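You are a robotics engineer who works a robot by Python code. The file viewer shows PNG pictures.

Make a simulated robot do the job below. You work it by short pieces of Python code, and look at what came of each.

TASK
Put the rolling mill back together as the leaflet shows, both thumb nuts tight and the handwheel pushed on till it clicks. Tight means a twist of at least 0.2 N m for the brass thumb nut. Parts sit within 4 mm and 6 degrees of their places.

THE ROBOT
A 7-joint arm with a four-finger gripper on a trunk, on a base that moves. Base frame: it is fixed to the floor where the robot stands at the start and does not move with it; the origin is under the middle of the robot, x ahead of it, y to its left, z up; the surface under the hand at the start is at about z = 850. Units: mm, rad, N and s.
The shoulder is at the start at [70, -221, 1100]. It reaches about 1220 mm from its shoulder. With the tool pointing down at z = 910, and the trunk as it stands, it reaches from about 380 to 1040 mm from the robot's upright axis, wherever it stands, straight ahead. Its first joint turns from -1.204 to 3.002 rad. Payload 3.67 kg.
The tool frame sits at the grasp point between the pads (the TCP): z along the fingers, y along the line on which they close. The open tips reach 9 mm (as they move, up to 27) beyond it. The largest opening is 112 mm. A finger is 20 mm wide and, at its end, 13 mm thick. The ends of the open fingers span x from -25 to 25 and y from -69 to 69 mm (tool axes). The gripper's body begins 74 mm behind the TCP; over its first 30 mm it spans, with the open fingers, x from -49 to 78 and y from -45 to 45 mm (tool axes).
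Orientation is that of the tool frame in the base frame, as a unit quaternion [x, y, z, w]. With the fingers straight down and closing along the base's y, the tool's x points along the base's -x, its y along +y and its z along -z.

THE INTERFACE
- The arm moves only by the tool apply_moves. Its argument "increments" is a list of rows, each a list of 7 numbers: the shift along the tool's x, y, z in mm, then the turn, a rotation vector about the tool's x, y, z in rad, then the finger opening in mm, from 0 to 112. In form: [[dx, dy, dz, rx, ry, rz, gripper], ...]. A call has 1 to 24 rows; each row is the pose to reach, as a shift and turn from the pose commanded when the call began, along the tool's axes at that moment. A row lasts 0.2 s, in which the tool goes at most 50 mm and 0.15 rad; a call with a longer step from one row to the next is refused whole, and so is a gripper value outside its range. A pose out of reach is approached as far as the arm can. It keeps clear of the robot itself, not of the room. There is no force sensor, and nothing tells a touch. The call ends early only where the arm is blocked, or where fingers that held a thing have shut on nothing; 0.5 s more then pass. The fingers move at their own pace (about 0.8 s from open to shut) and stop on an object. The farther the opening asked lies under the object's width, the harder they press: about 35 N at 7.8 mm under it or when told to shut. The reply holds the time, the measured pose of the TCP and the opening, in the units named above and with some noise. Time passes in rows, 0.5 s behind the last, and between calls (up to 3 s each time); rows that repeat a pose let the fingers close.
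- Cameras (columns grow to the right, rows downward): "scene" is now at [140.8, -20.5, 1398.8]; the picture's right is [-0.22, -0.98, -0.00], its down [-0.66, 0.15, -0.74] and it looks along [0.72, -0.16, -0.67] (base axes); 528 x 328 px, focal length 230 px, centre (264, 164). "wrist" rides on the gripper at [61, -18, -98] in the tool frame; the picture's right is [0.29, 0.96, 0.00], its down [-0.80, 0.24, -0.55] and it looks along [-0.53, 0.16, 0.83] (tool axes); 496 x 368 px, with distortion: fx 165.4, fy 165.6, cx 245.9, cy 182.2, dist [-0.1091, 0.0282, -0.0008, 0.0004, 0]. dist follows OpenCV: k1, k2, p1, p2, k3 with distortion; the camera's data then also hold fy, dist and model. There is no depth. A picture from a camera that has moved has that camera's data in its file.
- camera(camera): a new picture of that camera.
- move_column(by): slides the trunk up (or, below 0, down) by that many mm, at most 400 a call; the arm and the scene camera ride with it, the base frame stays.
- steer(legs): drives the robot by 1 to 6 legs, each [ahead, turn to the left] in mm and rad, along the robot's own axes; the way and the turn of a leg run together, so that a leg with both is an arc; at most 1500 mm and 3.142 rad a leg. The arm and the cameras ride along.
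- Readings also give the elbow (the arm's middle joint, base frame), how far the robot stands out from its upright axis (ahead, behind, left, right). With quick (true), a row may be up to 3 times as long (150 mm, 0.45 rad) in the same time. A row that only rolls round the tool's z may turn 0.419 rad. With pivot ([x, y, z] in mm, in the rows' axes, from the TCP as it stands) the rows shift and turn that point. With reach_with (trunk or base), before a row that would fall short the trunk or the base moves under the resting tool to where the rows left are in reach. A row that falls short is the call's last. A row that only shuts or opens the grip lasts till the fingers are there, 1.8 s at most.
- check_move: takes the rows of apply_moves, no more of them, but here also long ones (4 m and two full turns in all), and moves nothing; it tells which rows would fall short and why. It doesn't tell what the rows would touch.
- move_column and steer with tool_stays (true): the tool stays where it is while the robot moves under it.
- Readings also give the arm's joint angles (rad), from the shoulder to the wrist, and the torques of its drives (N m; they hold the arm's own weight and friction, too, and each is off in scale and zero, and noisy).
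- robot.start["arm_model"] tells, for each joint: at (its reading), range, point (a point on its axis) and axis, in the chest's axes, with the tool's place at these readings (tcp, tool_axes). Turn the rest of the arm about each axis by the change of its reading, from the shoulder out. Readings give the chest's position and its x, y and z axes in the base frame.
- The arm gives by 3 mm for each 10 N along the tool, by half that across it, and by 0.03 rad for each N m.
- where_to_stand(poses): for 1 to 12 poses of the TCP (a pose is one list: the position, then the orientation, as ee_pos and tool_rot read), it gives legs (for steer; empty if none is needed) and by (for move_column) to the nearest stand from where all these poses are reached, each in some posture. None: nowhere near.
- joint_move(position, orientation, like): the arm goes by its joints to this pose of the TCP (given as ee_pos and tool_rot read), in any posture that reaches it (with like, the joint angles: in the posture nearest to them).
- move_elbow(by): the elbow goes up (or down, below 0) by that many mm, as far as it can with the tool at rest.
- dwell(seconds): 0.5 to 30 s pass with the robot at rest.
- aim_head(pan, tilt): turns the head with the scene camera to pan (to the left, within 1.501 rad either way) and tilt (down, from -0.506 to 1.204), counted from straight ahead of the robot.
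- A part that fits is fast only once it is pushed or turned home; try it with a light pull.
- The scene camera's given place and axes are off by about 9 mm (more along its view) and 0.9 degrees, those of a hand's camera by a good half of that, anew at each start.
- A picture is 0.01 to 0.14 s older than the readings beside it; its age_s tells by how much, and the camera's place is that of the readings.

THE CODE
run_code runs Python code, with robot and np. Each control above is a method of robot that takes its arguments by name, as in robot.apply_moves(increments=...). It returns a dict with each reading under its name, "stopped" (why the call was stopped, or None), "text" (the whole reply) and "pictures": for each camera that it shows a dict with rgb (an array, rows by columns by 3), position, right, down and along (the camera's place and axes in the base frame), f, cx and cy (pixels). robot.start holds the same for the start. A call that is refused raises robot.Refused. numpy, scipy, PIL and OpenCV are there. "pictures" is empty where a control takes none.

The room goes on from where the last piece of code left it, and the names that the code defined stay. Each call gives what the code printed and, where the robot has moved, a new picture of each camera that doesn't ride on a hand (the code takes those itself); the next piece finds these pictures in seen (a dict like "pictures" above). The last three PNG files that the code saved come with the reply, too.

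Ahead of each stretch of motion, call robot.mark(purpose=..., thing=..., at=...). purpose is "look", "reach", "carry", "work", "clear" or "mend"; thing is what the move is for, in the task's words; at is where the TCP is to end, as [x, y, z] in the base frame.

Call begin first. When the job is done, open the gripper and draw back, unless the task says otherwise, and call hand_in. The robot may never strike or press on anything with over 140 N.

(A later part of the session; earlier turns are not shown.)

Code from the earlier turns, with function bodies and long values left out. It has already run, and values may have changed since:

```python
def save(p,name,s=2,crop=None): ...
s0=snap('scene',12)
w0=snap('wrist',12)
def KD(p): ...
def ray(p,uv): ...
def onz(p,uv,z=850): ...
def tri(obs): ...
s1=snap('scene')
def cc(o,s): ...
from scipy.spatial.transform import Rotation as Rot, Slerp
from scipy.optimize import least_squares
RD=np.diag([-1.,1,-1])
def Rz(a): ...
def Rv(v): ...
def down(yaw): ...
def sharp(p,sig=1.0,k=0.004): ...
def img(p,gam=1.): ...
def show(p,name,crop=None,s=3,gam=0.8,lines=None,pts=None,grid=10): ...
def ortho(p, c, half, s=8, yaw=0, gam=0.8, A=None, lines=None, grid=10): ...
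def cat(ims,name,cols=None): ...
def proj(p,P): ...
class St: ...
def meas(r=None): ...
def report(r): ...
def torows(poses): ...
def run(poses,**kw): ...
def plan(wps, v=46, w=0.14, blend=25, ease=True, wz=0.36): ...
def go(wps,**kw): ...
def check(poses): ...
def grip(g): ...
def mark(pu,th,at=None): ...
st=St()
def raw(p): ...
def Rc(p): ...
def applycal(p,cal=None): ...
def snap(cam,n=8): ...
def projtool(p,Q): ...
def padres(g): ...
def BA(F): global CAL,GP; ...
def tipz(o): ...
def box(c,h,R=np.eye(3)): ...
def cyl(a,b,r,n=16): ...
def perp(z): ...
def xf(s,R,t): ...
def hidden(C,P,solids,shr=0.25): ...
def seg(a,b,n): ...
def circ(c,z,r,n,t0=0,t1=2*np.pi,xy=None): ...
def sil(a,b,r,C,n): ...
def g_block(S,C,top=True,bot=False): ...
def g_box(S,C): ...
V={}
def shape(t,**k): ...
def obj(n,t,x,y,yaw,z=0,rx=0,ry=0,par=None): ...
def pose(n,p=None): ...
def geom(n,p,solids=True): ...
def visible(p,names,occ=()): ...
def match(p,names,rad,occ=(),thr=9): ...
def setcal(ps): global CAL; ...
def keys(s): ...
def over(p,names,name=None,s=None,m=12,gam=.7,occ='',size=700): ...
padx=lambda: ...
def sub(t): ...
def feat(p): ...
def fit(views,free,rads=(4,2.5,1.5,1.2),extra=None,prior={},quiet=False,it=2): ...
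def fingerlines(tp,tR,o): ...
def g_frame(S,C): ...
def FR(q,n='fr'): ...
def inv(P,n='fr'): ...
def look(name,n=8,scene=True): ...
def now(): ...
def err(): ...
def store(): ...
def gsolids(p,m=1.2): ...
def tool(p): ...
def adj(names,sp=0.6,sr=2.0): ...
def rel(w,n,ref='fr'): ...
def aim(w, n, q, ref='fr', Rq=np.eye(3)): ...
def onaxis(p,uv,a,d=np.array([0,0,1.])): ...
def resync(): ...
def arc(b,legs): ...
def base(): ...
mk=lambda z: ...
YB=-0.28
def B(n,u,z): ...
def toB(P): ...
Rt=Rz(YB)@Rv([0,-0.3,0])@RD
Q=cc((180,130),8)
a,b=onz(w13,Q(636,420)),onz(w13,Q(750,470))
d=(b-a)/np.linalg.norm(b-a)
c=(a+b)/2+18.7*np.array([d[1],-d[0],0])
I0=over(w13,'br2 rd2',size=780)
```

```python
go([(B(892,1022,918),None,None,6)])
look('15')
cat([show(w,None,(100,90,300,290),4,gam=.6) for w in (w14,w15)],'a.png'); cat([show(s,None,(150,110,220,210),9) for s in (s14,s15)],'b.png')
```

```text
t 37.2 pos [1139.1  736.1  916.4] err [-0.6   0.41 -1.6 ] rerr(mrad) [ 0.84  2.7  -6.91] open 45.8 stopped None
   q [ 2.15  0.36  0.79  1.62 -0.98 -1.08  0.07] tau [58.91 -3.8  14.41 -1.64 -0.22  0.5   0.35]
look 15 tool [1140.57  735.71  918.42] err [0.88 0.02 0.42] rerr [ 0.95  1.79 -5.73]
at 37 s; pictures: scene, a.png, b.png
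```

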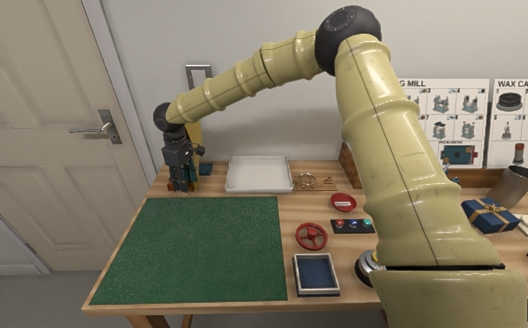

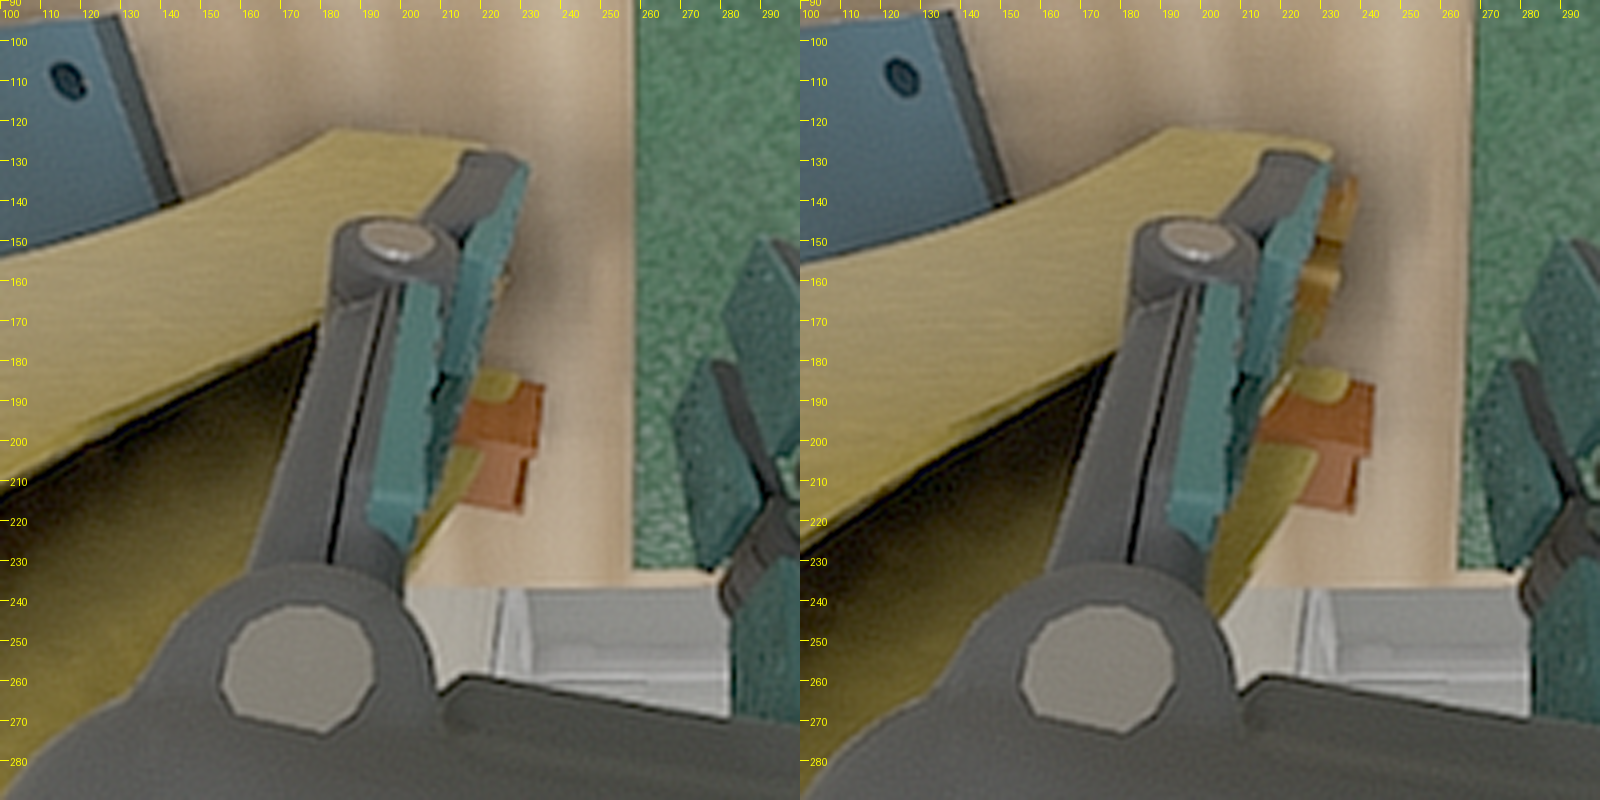

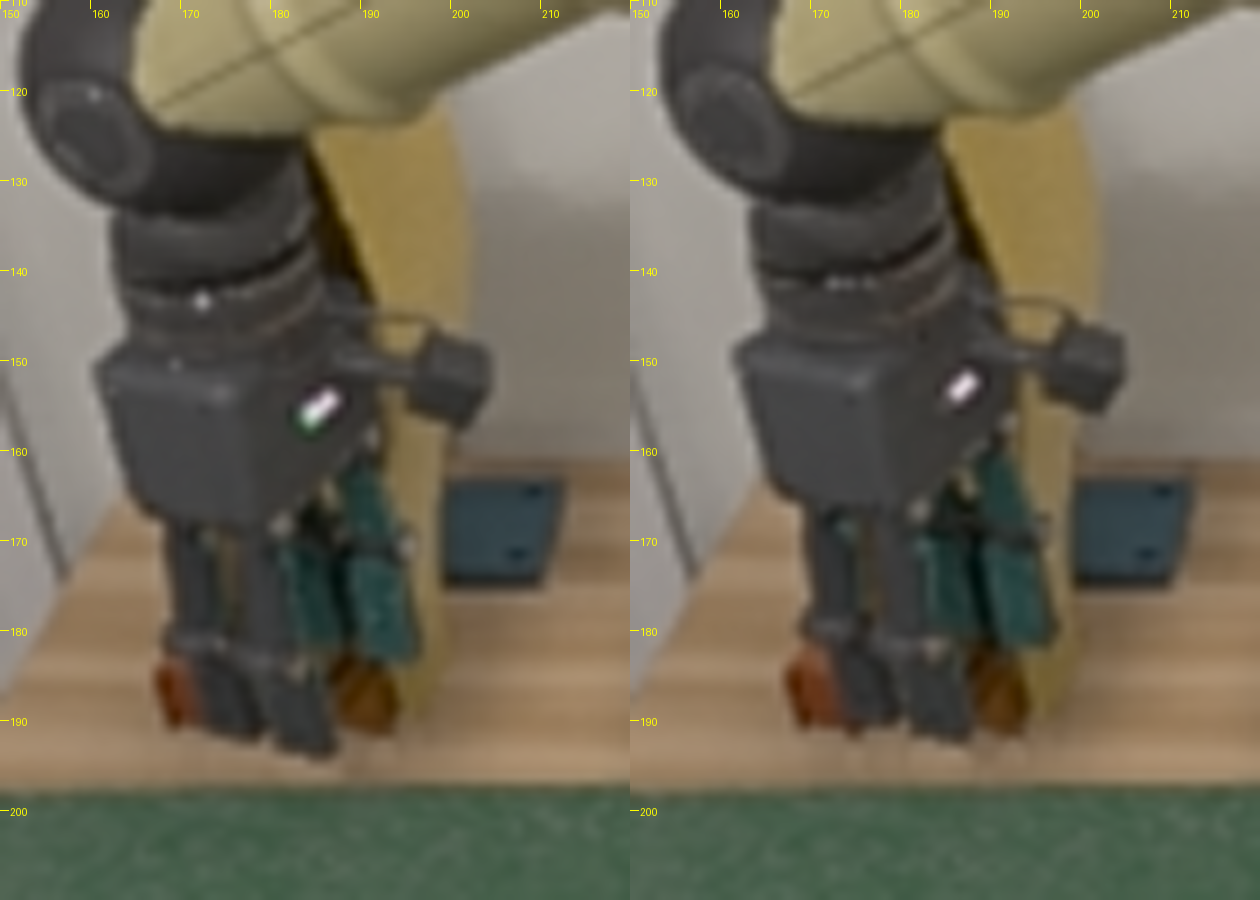

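```python
go([(B(919.5,1022,908),down(0.972),None,9)])
look('16')
cat([show(w16,None,(170,100,330,260),5,gam=.6),over(w16,'br2 rd2',size=800)],'a.png'); cat([show(s,None,(150,110,220,210),7) for s in (s14,s16)],'b.png')
```

```text
t 38.6 pos [1166.9  728.3  908.1] err [0.77 0.21 0.1 ] rerr(mrad) [3.54 1.87 0.03] open 45.8 stopped None
   q [ 2.12  0.36  0.78  1.55 -0.97 -1.09  0.01] tau [59.49 -3.86 14.68 -1.65 -0.28  0.46  0.27]
look 16 tool [1166.66  728.66  906.84] err [ 0.53  0.57 -1.16] rerr [1.87 3.94 0.58]
at 39 s; pictures: scene, a.png, b.png
```

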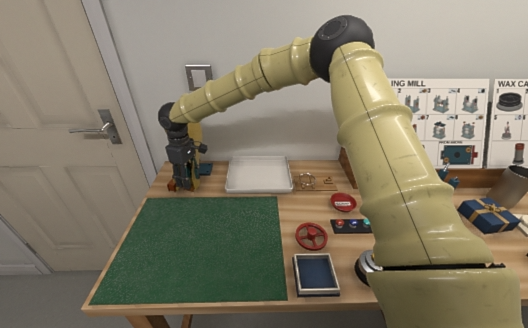

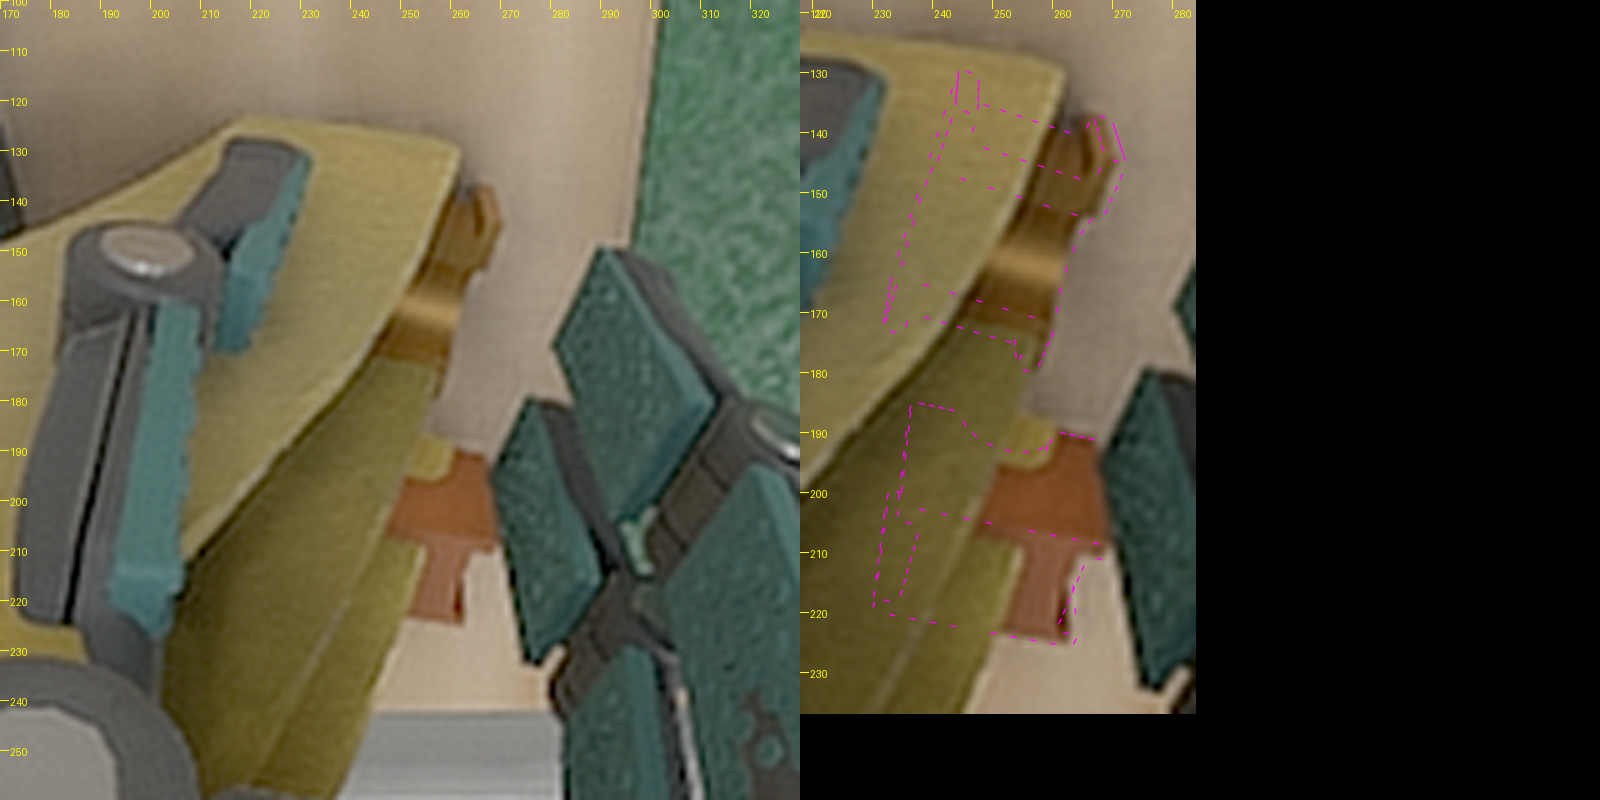

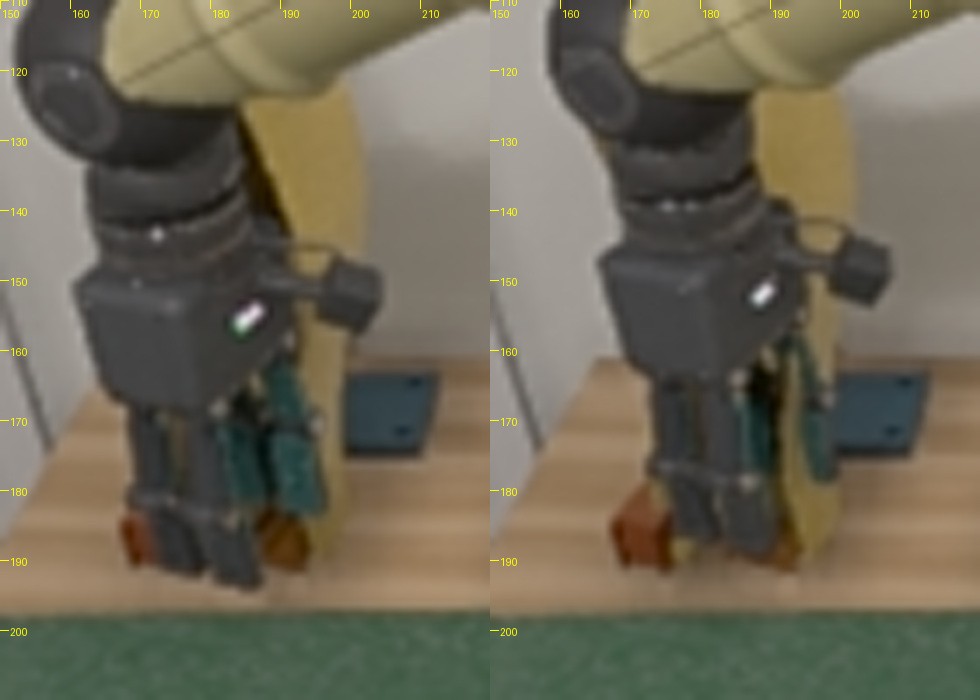

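```python
def pick(p,R,o0,o1,v=30):
    return run(plan([(p,R,o0,v)])+[(np.array(p,float),R,o1)])
V['rd2.x']+=1.0;V['rd2.y']-=0.6
pick((1167.6,726.4,885.5),down(0.972),46,15)
look('17',scene=False)
assert 23<st.r['opening']<29
YF=V['fr.yaw']/1e3; PY=V['frame.py']; HH=V['frame.H']
mark('carry','second brass bearing block',FR([0,PY,83]))
pl=plan([(st.p+[-8,2,70],None,None),(B(800,820,1060),down(0.5),None),(FR([-20,PY+90,212]),down(YF),None),(FR([1,PY,210]),None,None),(FR([1,PY,193]),None,None,25)]); check(pl)
run(pl)
look('18')
obj('h2','brass',0,0,0,z=-35,par='tool')
M=fit([(w18,'h2')],'h2:x,z',rads=(3,2,1.2))
fr_,pr_=adj('w18',3,3)
M=fit([(w18,'fr gb','h2')],fr_,rads=(4,2.5,1.5,1.2),prior=pr_); print(rel(w18,'h2'))
over(w18,'fr h2','a.png',size=1300)
```

```text
t 40.0 pos [1168.2  725.9  884.8] err [ 0.6 -0.5 -0.7] rerr(mrad) [3.54 1.87 0.03] open 25.6 stopped None
   q [ 2.09  0.36  0.78  1.55 -0.99 -1.07  0.01] tau [60.24 -4.24 15.02 -2.05  0.    0.24  0.24]
look 17 tool [1167.91  725.29  884.73] err [ 0.31 -1.11 -0.77] rerr [2.96 2.64 1.77]
22 rows: every row is in reach
t 47.3 pos [ 879.9   51.8 1046.7] err [-2.07  4.78  3.46] rerr(mrad) [-2.25 -1.72 -3.24] open 25.6 stopped None
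   q [ 1.93  1.77  1.65  1.96 -1.49 -2.    0.61] tau [ 11.73 -16.19  18.26   4.5   -0.1    0.36   0.29]
look 18 tool [ 881.14   50.25 1047.72] err [-0.83  3.23  4.48] rerr [-2.38 -1.92  0.94]
n 42 med 0.174
h2.x 2.16(0.19)  h2.z -35.77(0.37)
n 296 med 0.206
aw18.0 -1.23(0.18)  aw18.1 1.37(0.13)  aw18.2 -1.24(0.27)  aw18.3 2.60(1.04)  aw18.4 -1.24(1.04)  aw18.5 -2.82(0.92)
(array([  0.07,  56.76, 160.47]), array([ 1.04, -2.99, -1.88]))
at 47 s; pictures: scene, a.png
```

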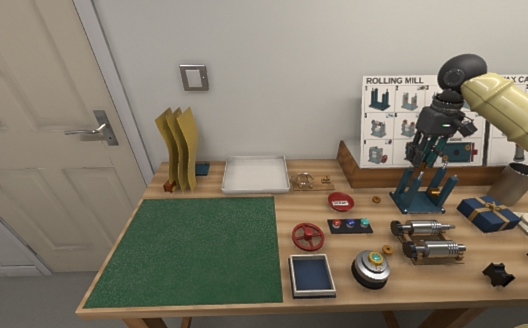

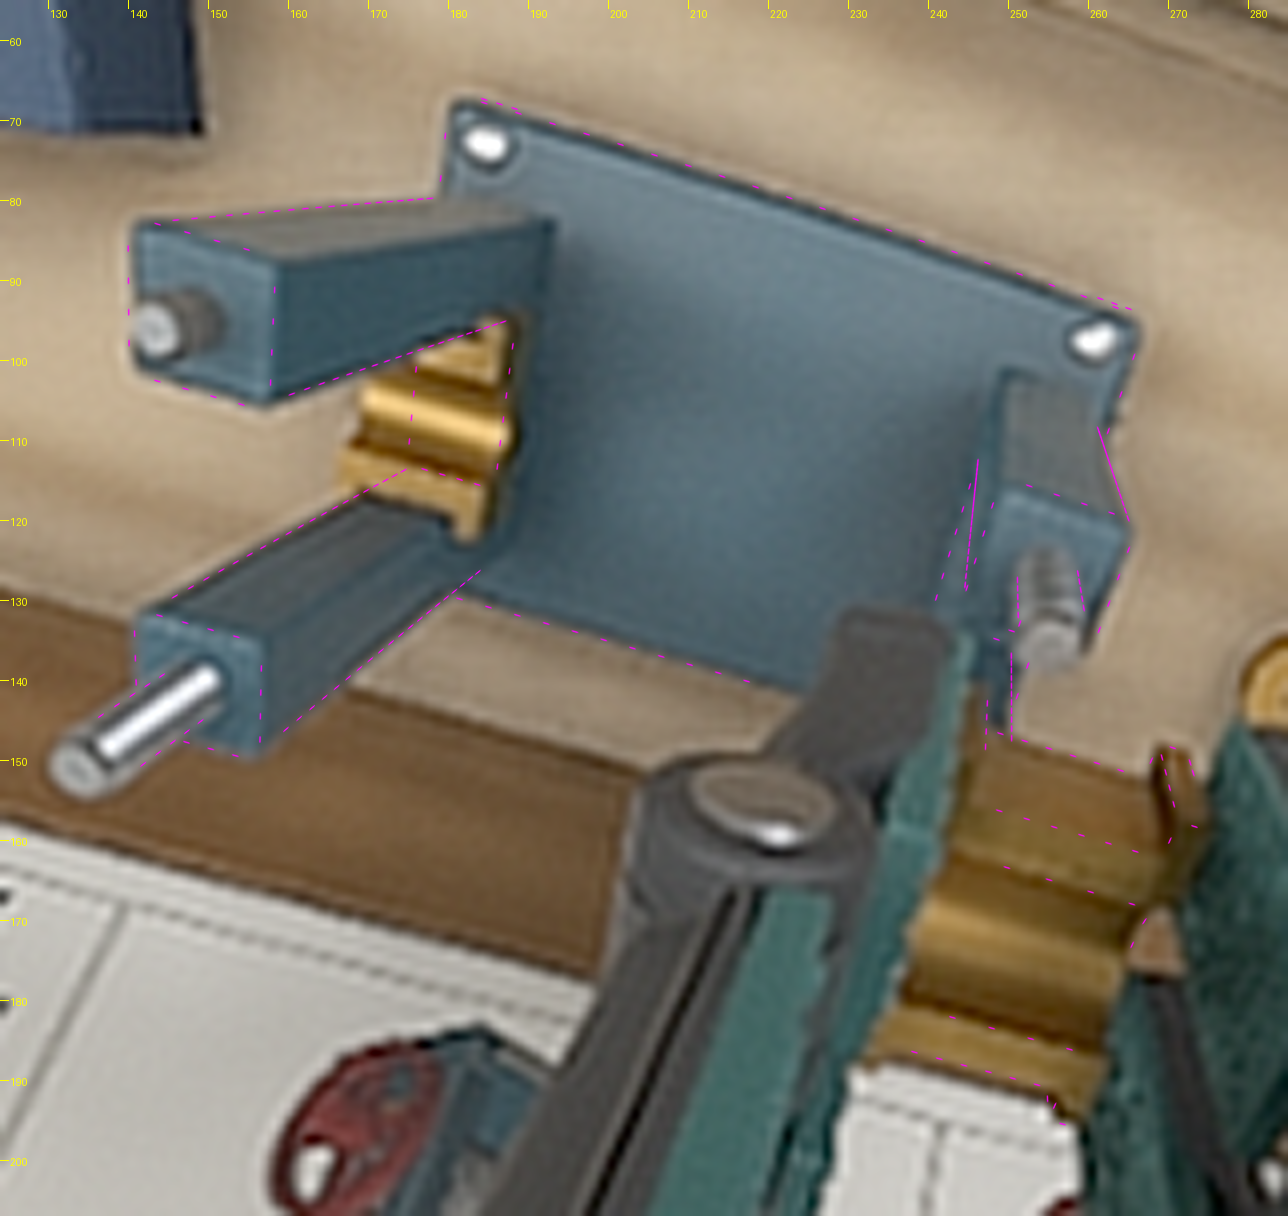

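```python
print(st.r['text'])
for l in st.log[-3:]: print(l[2]['robot x, y, heading'],l[2]['chest position'],l[2]['chest axes'][0],l[2]['elbow'])
print(err()[0])
AM=robot.start['arm_model']; AQ=np.array(AM['at']); AP=np.array(AM['point']); AX=np.array(AM['axis']); AX/=np.linalg.norm(AX,axis=1)[:,None]; RG=np.array(AM['range'])
def fk(q,ch=None):
    R=np.eye(3);t=np.zeros(3);P=[];A=[]
    for i in range(7):
        P.append(R@AP[i]+t);A.append(R@AX[i]); Q=Rv(AX[i]*(q[i]-AQ[i])); t=t+R@(AP[i]-Q@AP[i]); R=R@Q
    cp,cR=ch or chest()
    return cp+cR@(R@np.array(AM['tcp'])+t),cR@R@np.array(AM['tool_axes']).T,cp+np.array(P)@cR.T,np.array(A)@cR.T
def chest(): return np.array(st.r['chest position']),np.array(st.r['chest axes']).T
def ik(p,R,q0=None,ez=None,ch=None):
    q0=np.clip(np.array(st.r['joint angles'] if q0 is None else q0),RG[:,0]+1e-3,RG[:,1]-1e-3)
    def f(q):
        t,Q,P,A=fk(q,ch); return np.r_[t-p,300*Rot.from_matrix(Q@R.T).as_rotvec(),0 if ez is None else .02*(P[3][2]-ez),.2*(q-q0)]
    s=least_squares(f,q0,bounds=RG.T); return s.x,np.linalg.norm(s.fun[:6]).round(1),fk(s.x,ch)[2][3]
print(fk(st.r['joint angles'])[0])
for ez in (1100,1200,1300,1400,1500,1600):
    print(ez,*ik(st.p,st.R,ez=ez),'|',*ik(st.p-[0,0,110],st.R,ez=ez-50))
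```

```text
clock: 47.3
ee_pos: [879.9, 51.8, 1046.7]
tool_rot: [0.133, 0.991, -0.001, 0.001]
opening: 25.6
joint angles: [1.929, 1.775, 1.649, 1.957, -1.491, -1.997, 0.606]
joint torques: [11.73, -16.19, 18.26, 4.5, -0.1, 0.36, 0.29]
elbow: [455.6, -44.8, 1076.8]
joints allow a turn about the tool's z of: [2.443, -3.491]
trunk travel left (down, up): [-548.0, 292.0]
robot x, y, heading: [342.7, 685.6, 0.152]
stands out: [495.0, 280.0, 300.0, 821.0]
chest position: [344.5, 669.0, 1099.5]
chest axes: [[0.9888, 0.1492, -0.0001], [-0.1491, 0.9887, 0.0143], [0.0022, -0.0142, 0.9999]]
head pan, tilt: [-0.45, 0.618]
[342.7, 685.6, 0.152] [342.4, 684.7, 1100.0] [0.9888, 0.1492, -0.0004] [900.3, 384.1, 1334.4]
[342.7, 685.6, 0.152] [342.6, 684.5, 1098.9] [0.9888, 0.1492, -0.0002] [906.7, 384.2, 1320.4]
[342.7, 685.6, 0.152] [344.5, 669.0, 1099.5] [0.9888, 0.1492, -0.0001] [455.6, -44.8, 1076.8]
[-0.83  3.23  4.48]
[ 880.92   52.02 1047.43]
1100 [ 1.6   1.79  1.91  1.95 -1.45 -1.91  0.58] 0.0 [ 442.89  -60.68 1099.47] | [ 1.9   1.85  1.45  2.   -1.58 -1.79  0.57] 0.0 [ 424.05  -58.14 1050.06]
1200 [ 0.95  1.91  2.37  1.95 -1.32 -1.69  0.54] 0.0 [ 414.95  -49.49 1199.28] | [ 1.19  1.88  1.98  2.   -1.46 -1.57  0.56] 0.0 [ 411.98  -56.86 1149.29]
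1300 [ 0.61  2.08  2.52  1.95 -1.18 -1.47  0.47] 0.0 [ 406.26  -17.91 1299.37] | [ 0.7   1.99  2.3   2.   -1.33 -1.35  0.52] 0.0 [ 417.49  -36.99 1249.19]
1400 [ 0.38  2.27  2.53  1.95 -1.   -1.25  0.35] 0.0 [ 419.88   37.06 1399.25] | [ 0.37  2.16  2.42  2.   -1.17 -1.12  0.44] 0.0 [ 443.64    4.61 1349.13]
1500 [ 0.14  2.51  2.47  1.95 -0.71 -1.01  0.12] 0.0 [ 469.42  129.63 1498.61] | [ 0.08  2.37  2.44  2.   -0.89 -0.86  0.25] 0.0 [ 502.17   80.25 1448.63]
1600 [ 0.08  2.57  2.45  1.95 -0.63 -0.96  0.05] 0.0 [ 485.87  154.19 1516.41] | [-0.14  2.57  2.39  2.   -0.51 -0.68 -0.05] 0.0 [ 576.37  166.58 1506.93]
at 47 s; pictures: none, as the robot has not moved
```

```python
def grav(r):
    ch=(np.array(r['chest position']),np.array(r['chest axes']).T); t,R,P,A=fk(r['joint angles'],ch); g=np.array([0,0,9.81e-3])
    pts=[(P[3],3),(P[5],5),(t-R[:,2]*120,7)]
    return np.array([[A[j]@np.cross(p-P[j],g) if j<k else 0 for p,k in pts] for j in range(7)])
L=[l[2] for l in st.log]; G=np.array([grav(r) for r in L]); TAU=np.array([r['joint torques'] for r in L])
f=lambda x,n=-1:((G@x[:3])*x[3:10]+x[10:17]-TAU)[:n]
s=least_squares(lambda x:np.r_[f(x).ravel(),(x[3:10]-1)*10,x[10:]*.2],np.r_[5,3,1,np.ones(7),np.zeros(7)]); print(s.x); print(-f(s.x,None))
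show(s18,'a.png'); show(w18,'b.png')
```

```text
[ 6.11  6.46 -3.29  1.15  0.9   0.96  0.95  1.    1.    1.    2.51 -1.52  1.69  5.47 -0.21  0.48  0.28]
[[-0.12 -0.54 -0.16  0.79  0.13  0.06  0.01]
 [-0.19 -0.68  0.33 -0.47 -0.11  0.01 -0.02]
 [ 0.24  0.02 -0.25  0.08  0.17  0.01 -0.02]
 [-0.54  0.76  0.05 -0.57  0.05  0.05 -0.05]
 [ 0.62 -0.81 -0.15 -0.26 -0.07  0.06  0.13]
 [ 1.82 -0.47  0.83 -0.5   0.11 -0.01  0.06]
 [ 0.18 -0.76 -0.97  1.52 -0.11 -0.05 -0.11]
 [-0.21  1.56 -1.42 -0.42 -0.2   0.36 -0.12]
 [-1.94  0.3   0.05  0.14  0.25 -0.03  0.  ]
 [ 0.1  -0.48  0.18 -0.51  0.1  -0.09  0.02]
 [-0.24 -0.22  1.11  0.33  0.09 -0.06 -0.05]
 [-0.17  0.12  1.23 -0.26 -0.57  0.01 -0.02]
 [-0.02  1.34 -1.   -0.22 -0.01 -0.07  0.16]
 [ 0.71  0.13 -0.22  0.38  0.    0.02  0.07]
 [-0.23  0.05  0.08  0.43 -0.06 -0.02 -0.01]
 [ 0.1  -0.39  0.39 -0.25  0.22 -0.24 -0.04]
 [ 0.61 -0.26  1.17 -0.32  0.1  -0.11  0.01]]
at 47 s; pictures: a.png, b.png
```

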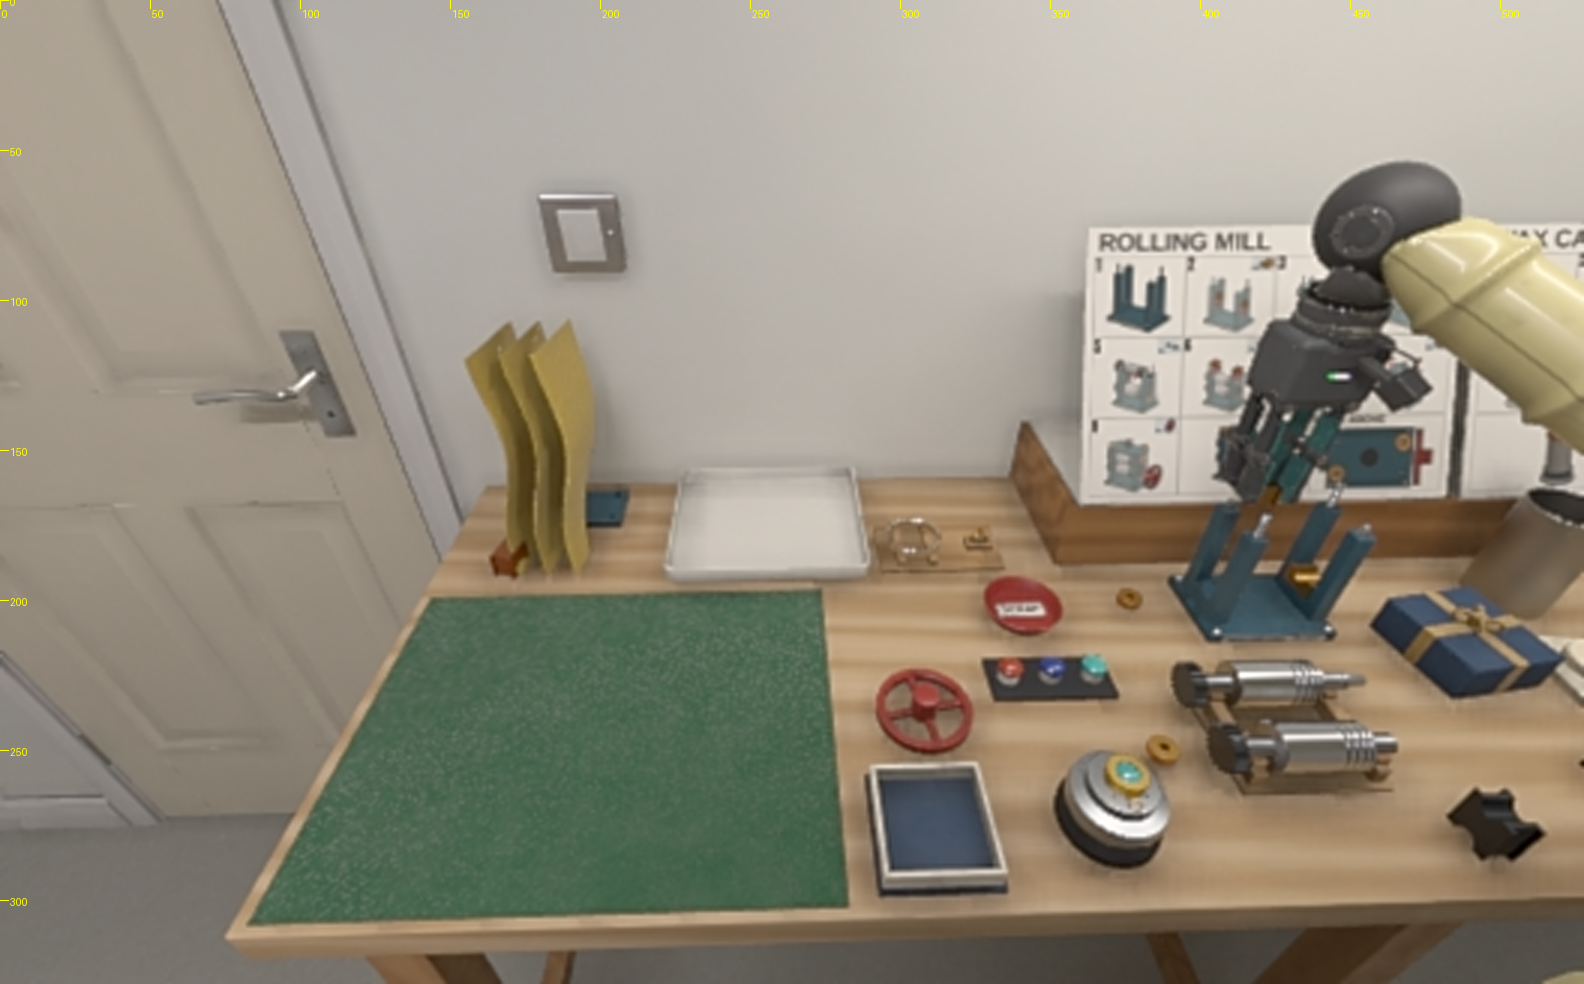

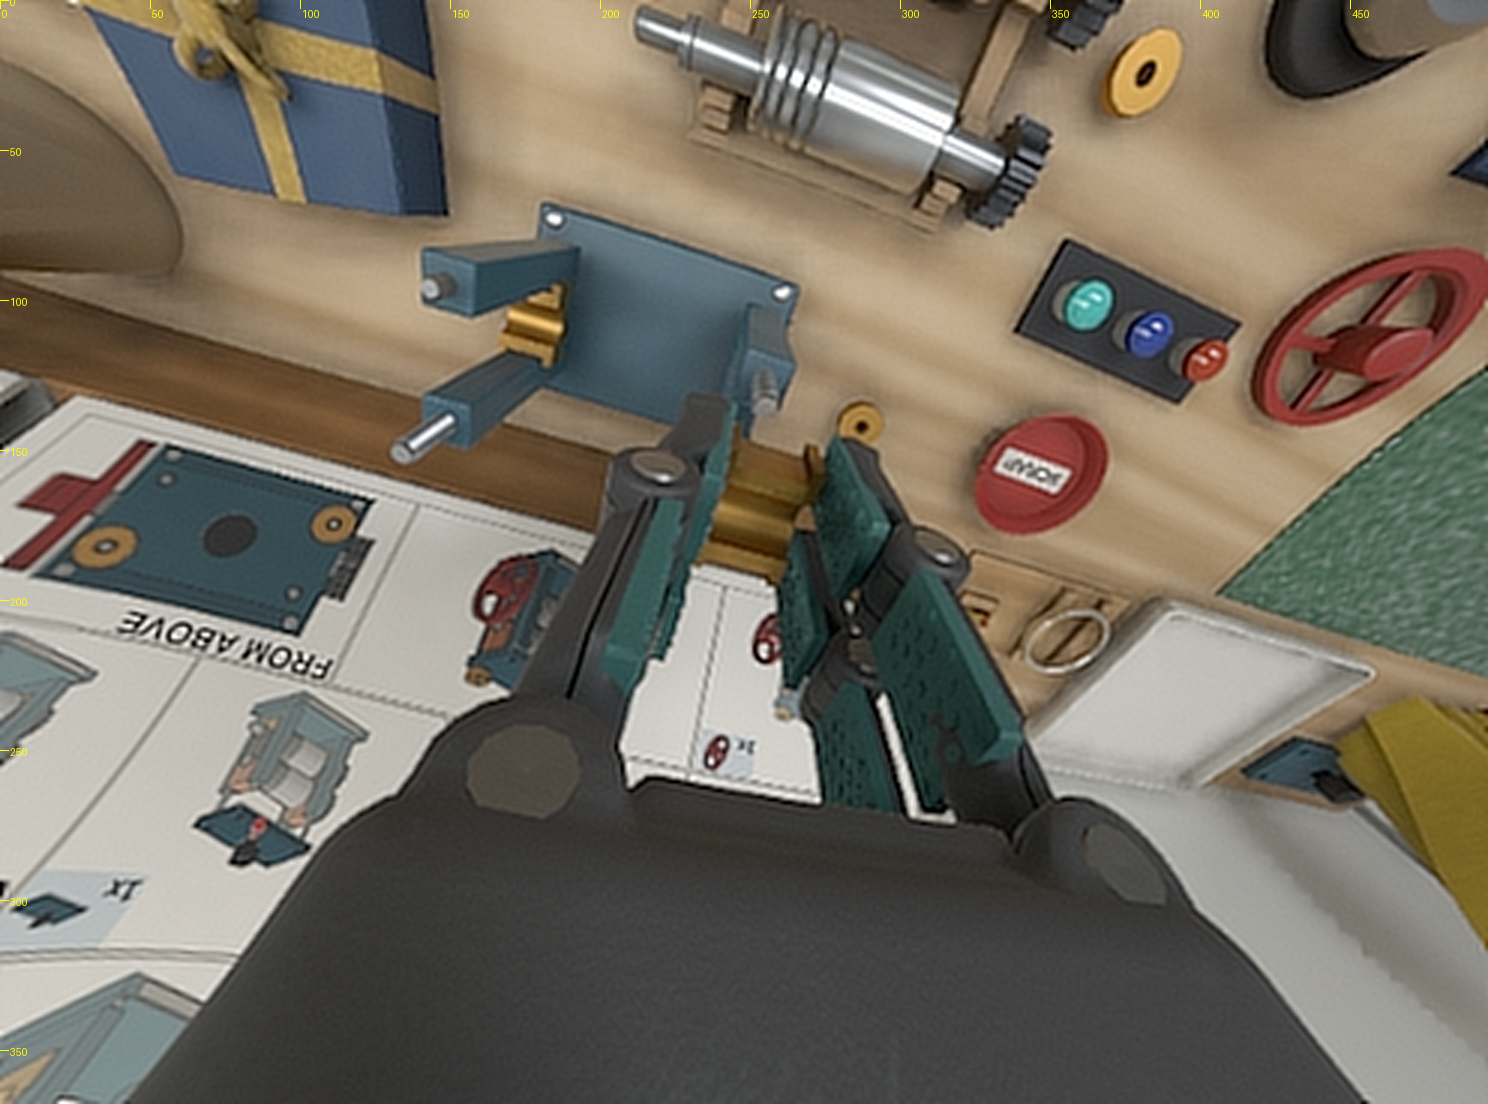

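```python
mark('carry','second brass bearing block',FR([0,PY,83]))
go([(st.p+[0,0,22],None,None)])
r=robot.steer(legs=[[0,-0.95]],tool_stays=True); report(r); print(r['text']); print(err())
```

```text
t 49.1 pos [ 882.2   46.9 1063.8] err [ 0.23 -0.12 -1.44] rerr(mrad) [ 1.98 -0.26 -3.24] open 25.6 stopped None
   q [ 1.94  1.76  1.67  1.93 -1.48 -2.03  0.59] tau [ 13.29 -16.76  18.51   4.01  -0.02   0.33   0.3 ]
t 57.7 pos [ 882.    50.1 1064.9] err [ 0.03  3.08 -0.34] rerr(mrad) [ 1.98 -0.26 -3.24] open 25.6 stopped None
   q [ 1.79  0.47  1.59  1.44 -1.39 -1.72  0.44] tau [62.37 -2.16 19.45  3.25 -0.19  0.35  0.23]
clock: 57.7
ee_pos: [882.0, 50.1, 1064.9]
tool_rot: [0.133, 0.991, 0.001, 0.0]
opening: 25.6
joint angles: [1.794, 0.475, 1.595, 1.435, -1.389, -1.723, 0.442]
joint torques: [62.37, -2.16, 19.45, 3.25, -0.19, 0.35, 0.23]
elbow: [409.2, -0.1, 1209.9]
trunk travel left (down, up): [-549.0, 291.0]
robot x, y, heading: [342.0, 682.3, -0.802]
stands out: [891.0, 280.0, 300.0, 510.0]
chest position: [341.9, 684.3, 1100.6]
chest axes: [[0.6953, -0.7187, -0.0004], [0.7187, 0.6953, 0.0004], [0.0, -0.0005, 1.0]]
head pan, tilt: [-0.45, 0.618]
(array([-0.3 ,  1.67,  0.37]), array([[ 1.,  0., -0.],
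       [-0.,  1., -0.],
       [ 0.,  0.,  1.]]))
at 58 s; pictures: scene
```

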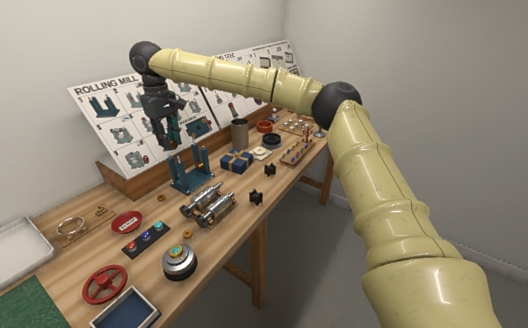

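```python
r=robot.move_elbow(by=270); report(r); print(r['elbow'],r['chest axes'])
def locate(name,held,names='fr gb',sp=3,rads=(4,2.5,1.5,1.2),scene=False):
    w=look(name,scene=scene); fr_,pr_=adj('w'+name,sp,3)
    fit([(w,names,held)],fr_,rads=rads,prior=pr_)
    if held: print('rel',*rel(w,held.split()[0]))
    return w
w=locate('19','h2 bR')
p,R=aim(w,'h2',[0,PY,HH+4]); print(p-st.p)
go([(p+[0,0,30],R,None,25),(p,R,None,25)])
w=locate('20','h2 bR',rads=(2.5,1.5,1.2))
cat([show(w,None,(225,110,295,200),10,gam=.6),over(w,'fr h2',size=850)],'a.png')
```

```text
t 60.3 pos [ 882.    48.4 1064.5] err [ 0.03  1.38 -0.74] rerr(mrad) [ 0.    0.   -3.24] open 25.6 stopped None
   q [ 2.44  0.06  0.42  1.44 -0.35 -1.09 -0.08] tau [55.    3.16  6.83 -6.9  -0.18  0.39  0.33]
[468.2, 209.0, 1476.2] [[0.6953, -0.7187, 0.0], [0.7187, 0.6953, -0.0007], [0.0005, 0.0004, 1.0]]
look 19 tool [ 881.95   48.78 1065.3 ] err [-0.02  1.76  0.06] rerr [ 0.89  0.04 -2.05]
n 286 med 0.192
aw19.0 -1.28(0.20)  aw19.1 0.44(0.16)  aw19.2 -0.97(0.29)  aw19.3 3.03(1.09)  aw19.4 -1.92(1.13)  aw19.5 -1.26(0.91)
rel [  1.36  54.75 178.32] [ 4.28 -0.79 -3.31]
[ -1.75  -1.37 -47.89]
t 62.2 pos [ 879.3   47.7 1016.2] err [-0.92  2.05 -1.16] rerr(mrad) [ 5.91 -2.15 -6.55] open 25.6 stopped None
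   q [ 2.4   0.06  0.4   1.47 -0.36 -1.02 -0.07] tau [56.87  1.26  8.17 -6.4  -0.02  0.23  0.04]
look 20 tool [ 877.17   45.63 1016.82] err [-3.05 -0.02 -0.54] rerr [ 5.3  -2.1  -2.11]
n 255 med 0.222
aw20.0 0.50(0.13)  aw20.1 0.79(0.10)  aw20.2 -0.80(0.21)  aw20.3 3.59(0.96)  aw20.4 -0.13(0.97)  aw20.5 -4.05(0.82)
rel [ -0.87  51.3  130.  ] [ 4.89  0.95 -2.85]
at 62 s; pictures: scene, a.png
```

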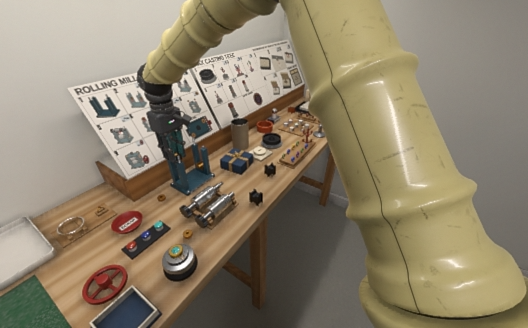

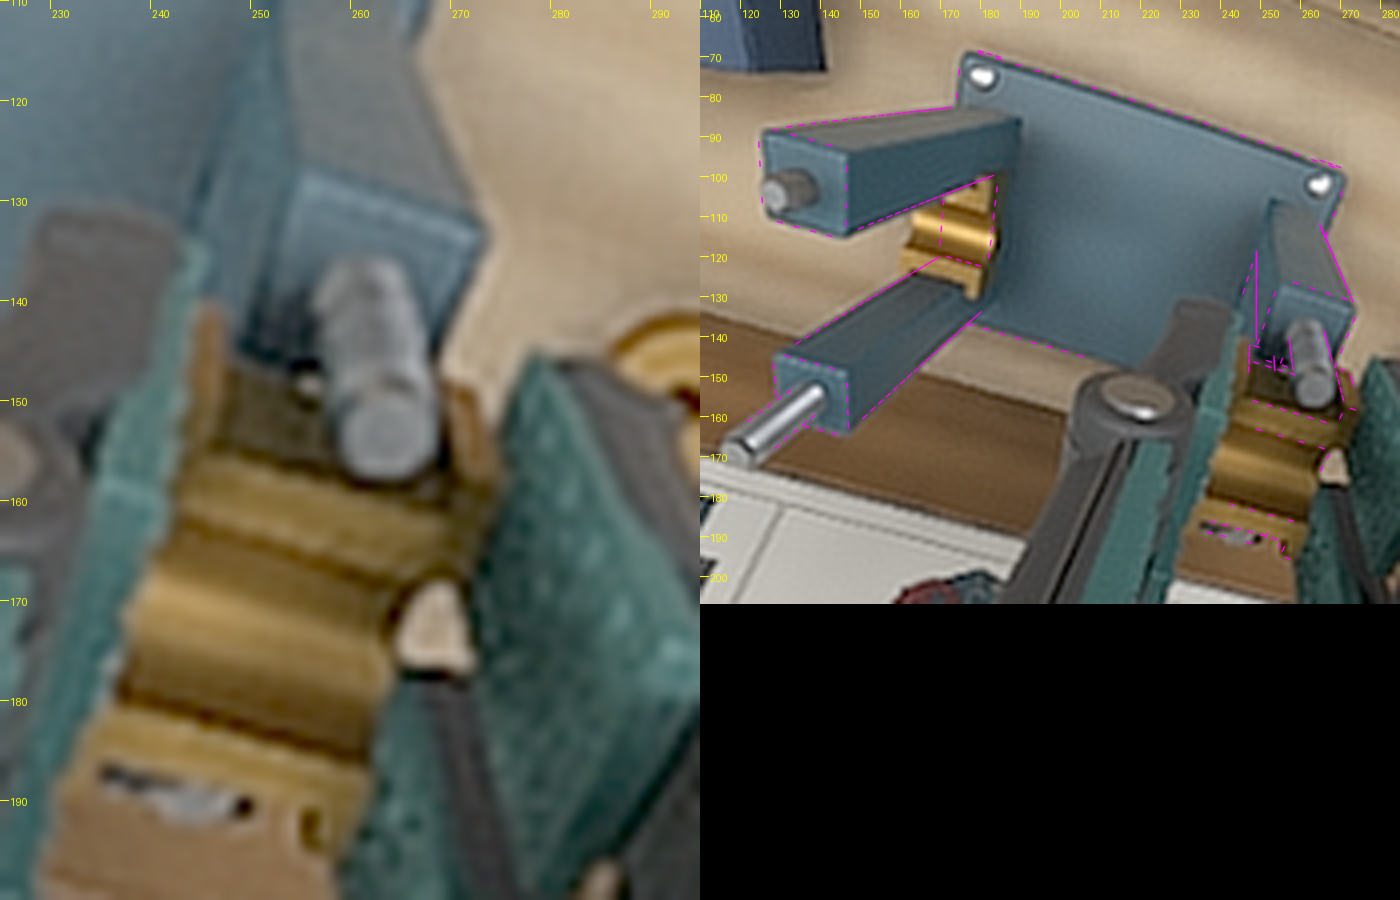

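```python
f1,p1=adj('w0 w2 w4 w5 w6 w7 w8 w9 w10 w11',0.7,2); f2,p2=adj('w18 w19 w20',1.5,2.5); f3,p3=adj('s12',2,3)
VW=[(w0,'br0 k1 k2 gb fr'),(w2,'br0 k1 k2 gb fr'),(w4,'br1 k1 k2 gb fr'),(w5,'br1 k1 k2 gb fr'),(w6,'h1 k1 k2 fr'),(w7,'h1 gb fr'),(s0,'br0 k1 k2 gb fr'),(s1,'br0 k1 k2 gb fr'),(s7,'h1 fr'),(w8,'h1 gb fr'),(w9,'h1 gb fr'),(w10,'gb fr','h1'),(w11,'gb fr bR'),(w18,'gb fr bR h2'),(w19,'gb fr bR h2'),(w20,'gb fr bR h2'),(s12,'fr gb bR')]
M=fit(VW,'br1 br0 k1 k2 gb fr h1:x,z h2:x,z bR:x,y,z frame:bx,by,bh,px,py,hx,hy,H,hs,tx,ty,c blk brass:h black:h gift T cal gp'+f1+f2+f3,rads=(1.5,1.2),extra=padx,prior={**p1,**p2,**p3})
PY=V['frame.py']; HH=V['frame.H']; YF=V['fr.yaw']/1e3
print(rel(w8,'h1'),rel(w9,'h1'),rel(w10,'h1'),rel(w20,'h2'))
over(w20,'fr h2 bR','a.png',size=1400)
```

```text
n 6879 med 0.19
br1.x 675.24(0.34)  br1.y -29.57(0.25)  br1.yaw -913.83(4.81)  br0.x 640.54(0.34)  br0.y -79.19(0.28)  br0.yaw -925.16(6.24)  k1.x 607.09(0.30)  k1.y 19.52(0.28)  k1.yaw -320.64(2.33)  k2.x 608.36(0.35)  k2.y -143.82(0.30)  k2.yaw 861.74(3.45)  gb.x 754.97(0.36)  gb.y -155.13(0.28)  gb.yaw -133.71(1.45)  fr.x 867.91(0.37)  fr.y -3.99(0.26)  fr.yaw -266.28(1.22)  h1.x -0.99(0.23)  h1.z -34.13(1.30)  h2.x 2.18(0.23)  h2.z -35.19(1.30)  bR.x 0.53(0.14)  bR.y -52.47(0.13)  bR.z 34.35(0.46)  frame.bx 47.91(0.07)  frame.by 68.44(0.09)  frame.bh 10.11(0.23)  frame.px 23.93(0.03)  frame.py 52.75(0.07)  frame.hx 8.55(0.05)  frame.hy 8.79(0.06)  frame.H 126.70(0.20)  frame.hs 31.69(0.24)  frame.tx 8.74(0.05)  frame.ty 8.71(0.05)  frame.c 1.05(0.13)  blk.a 18.66(0.05)  blk.b 12.81(0.03)  blk.ai 14.62(0.04)  blk.bi 9.43(0.05)  blk.r 9.03(0.03)  brass.h 18.64(0.20)  black.h 41.62(0.13)  gift.a 49.71(0.10)  gift.b 49.73(0.08)  gift.h 41.78(0.16)  T.z 849.96(1.32)  cal.0 -3.27(0.13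)  cal.1 -2.43(0.70)  cal.2 0.03(1.10)  cal.3 -1.54(0.76)  cal.4 -12.12(0.89)  cal.5 -20.98(0.92)  cal.6 1.28(1.35)  cal.7 -4.02(1.62)  cal.8 2.84(0.89)  cal.9 -2.00(1.75)  cal.10 1.24(1.63)  cal.11 -10.34(0.72)  gp.0 23.95(0.15)  gp.1 5.81(0.14)  gp.2 43.60(0.30)  gp.3 8.05(1.24)  gp.4 22.16(1.27)  gp.5 24.77(1.28)  gp.6 111.81(0.44)  gp.7 69.71(0.35)  gp.8 55.49(0.35)  gp.9 1.39(0.17)  aw0.0 0.14(0.45)  aw0.1 -0.04(0.46)  aw0.2 0.22(0.41)  aw0.3 0.17(1.28)  aw0.4 2.17(1.31)  aw0.5 1.13(0.85)  aw2.0 0.53(0.32)  aw2.1 -0.43(0.35)  aw2.2 1.52(0.33)  aw2.3 -1.67(1.43)  aw2.4 0.34(1.33)  aw2.5 -1.49(0.88)  aw4.0 1.18(0.24)  aw4.1 0.21(0.27)  aw4.2 0.03(0.27)  aw4.3 -1.94(1.19)  aw4.4 0.18(1.03)  aw4.5 -0.64(0.79)  aw5.0 0.76(0.23)  aw5.1 0.16(0.25)  aw5.2 -0.14(0.25)  aw5.3 -1.13(1.09)  aw5.4 0.33(1.02)  aw5.5 -0.31(0.77)  aw6.0 -0.16(0.23)  aw6.1 -0.19(0.25)  aw6.2 -0.04(0.26)  aw6.3 -0.24(1.21)  aw6.4 -1.01(1.12)  aw6.5 0.61(0.78)  aw7.0 -0.13(0.31)  aw7.1 0.03(0.30)  aw7.2 -0.24(0.30)  aw7.3 0.37(1.22)  aw7.4 0.35(1.31)  aw7.5 -0.46(0.87)  aw8.0 -0.37(0.28)  aw8.1 0.65(0.27)  aw8.2 -0.86(0.26)  aw8.3 0.99(1.05)  aw8.4 -1.98(1.19)  aw8.5 0.17(0.86)  aw9.0 -0.42(0.27)  aw9.1 0.05(0.26)  aw9.2 0.97(0.26)  aw9.3 0.18(0.96)  aw9.4 0.09(1.15)  aw9.5 -1.35(0.86)  aw10.0 -0.31(0.26)  aw10.1 -0.57(0.25)  aw10.2 0.21(0.24)  aw10.3 -0.72(0.86)  aw10.4 0.28(1.05)  aw10.5 -1.48(0.80)  aw11.0 -0.16(0.29)  aw11.1 0.24(0.28)  aw11.2 -0.66(0.29)  aw11.3 0.20(1.04)  aw11.4 0.29(1.20)  aw11.5 -0.19(0.87)  aw18.0 -1.06(0.33)  aw18.1 1.20(0.29)  aw18.2 -1.44(0.36)  aw18.3 0.93(1.11)  aw18.4 -1.31(1.17)  aw18.5 -0.56(1.04)  aw19.0 -1.13(0.34)  aw19.1 0.28(0.30)  aw19.2 -1.15(0.37)  aw19.3 1.49(1.14)  aw19.4 -2.21(1.22)  aw19.5 0.71(1.06)  aw20.0 0.66(0.31)  aw20.1 0.50(0.28)  aw20.2 -0.78(0.31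)  aw20.3 2.49(1.04)  aw20.4 -0.57(1.11)  aw20.5 -1.76(0.97)  as12.0 -0.56(1.61)  as12.1 -0.87(1.47)  as12.2 -0.84(1.58)  as12.3 -0.98(1.68)  as12.4 1.19(2.08)  as12.5 1.02(1.77)
(array([  0.01, -52.29, 131.98]), array([-6.86,  0.22,  5.9 ])) (array([  0.17, -52.92, 114.56]), array([-7.6,  2.9,  5.6])) (array([  0.05, -53.29,  49.65]), array([-2.68,  2.17,  3.94])) (array([ -1.45,  51.12, 130.88]), array([3.94, 0.23, 2.15]))
at 62 s; pictures: a.png
```

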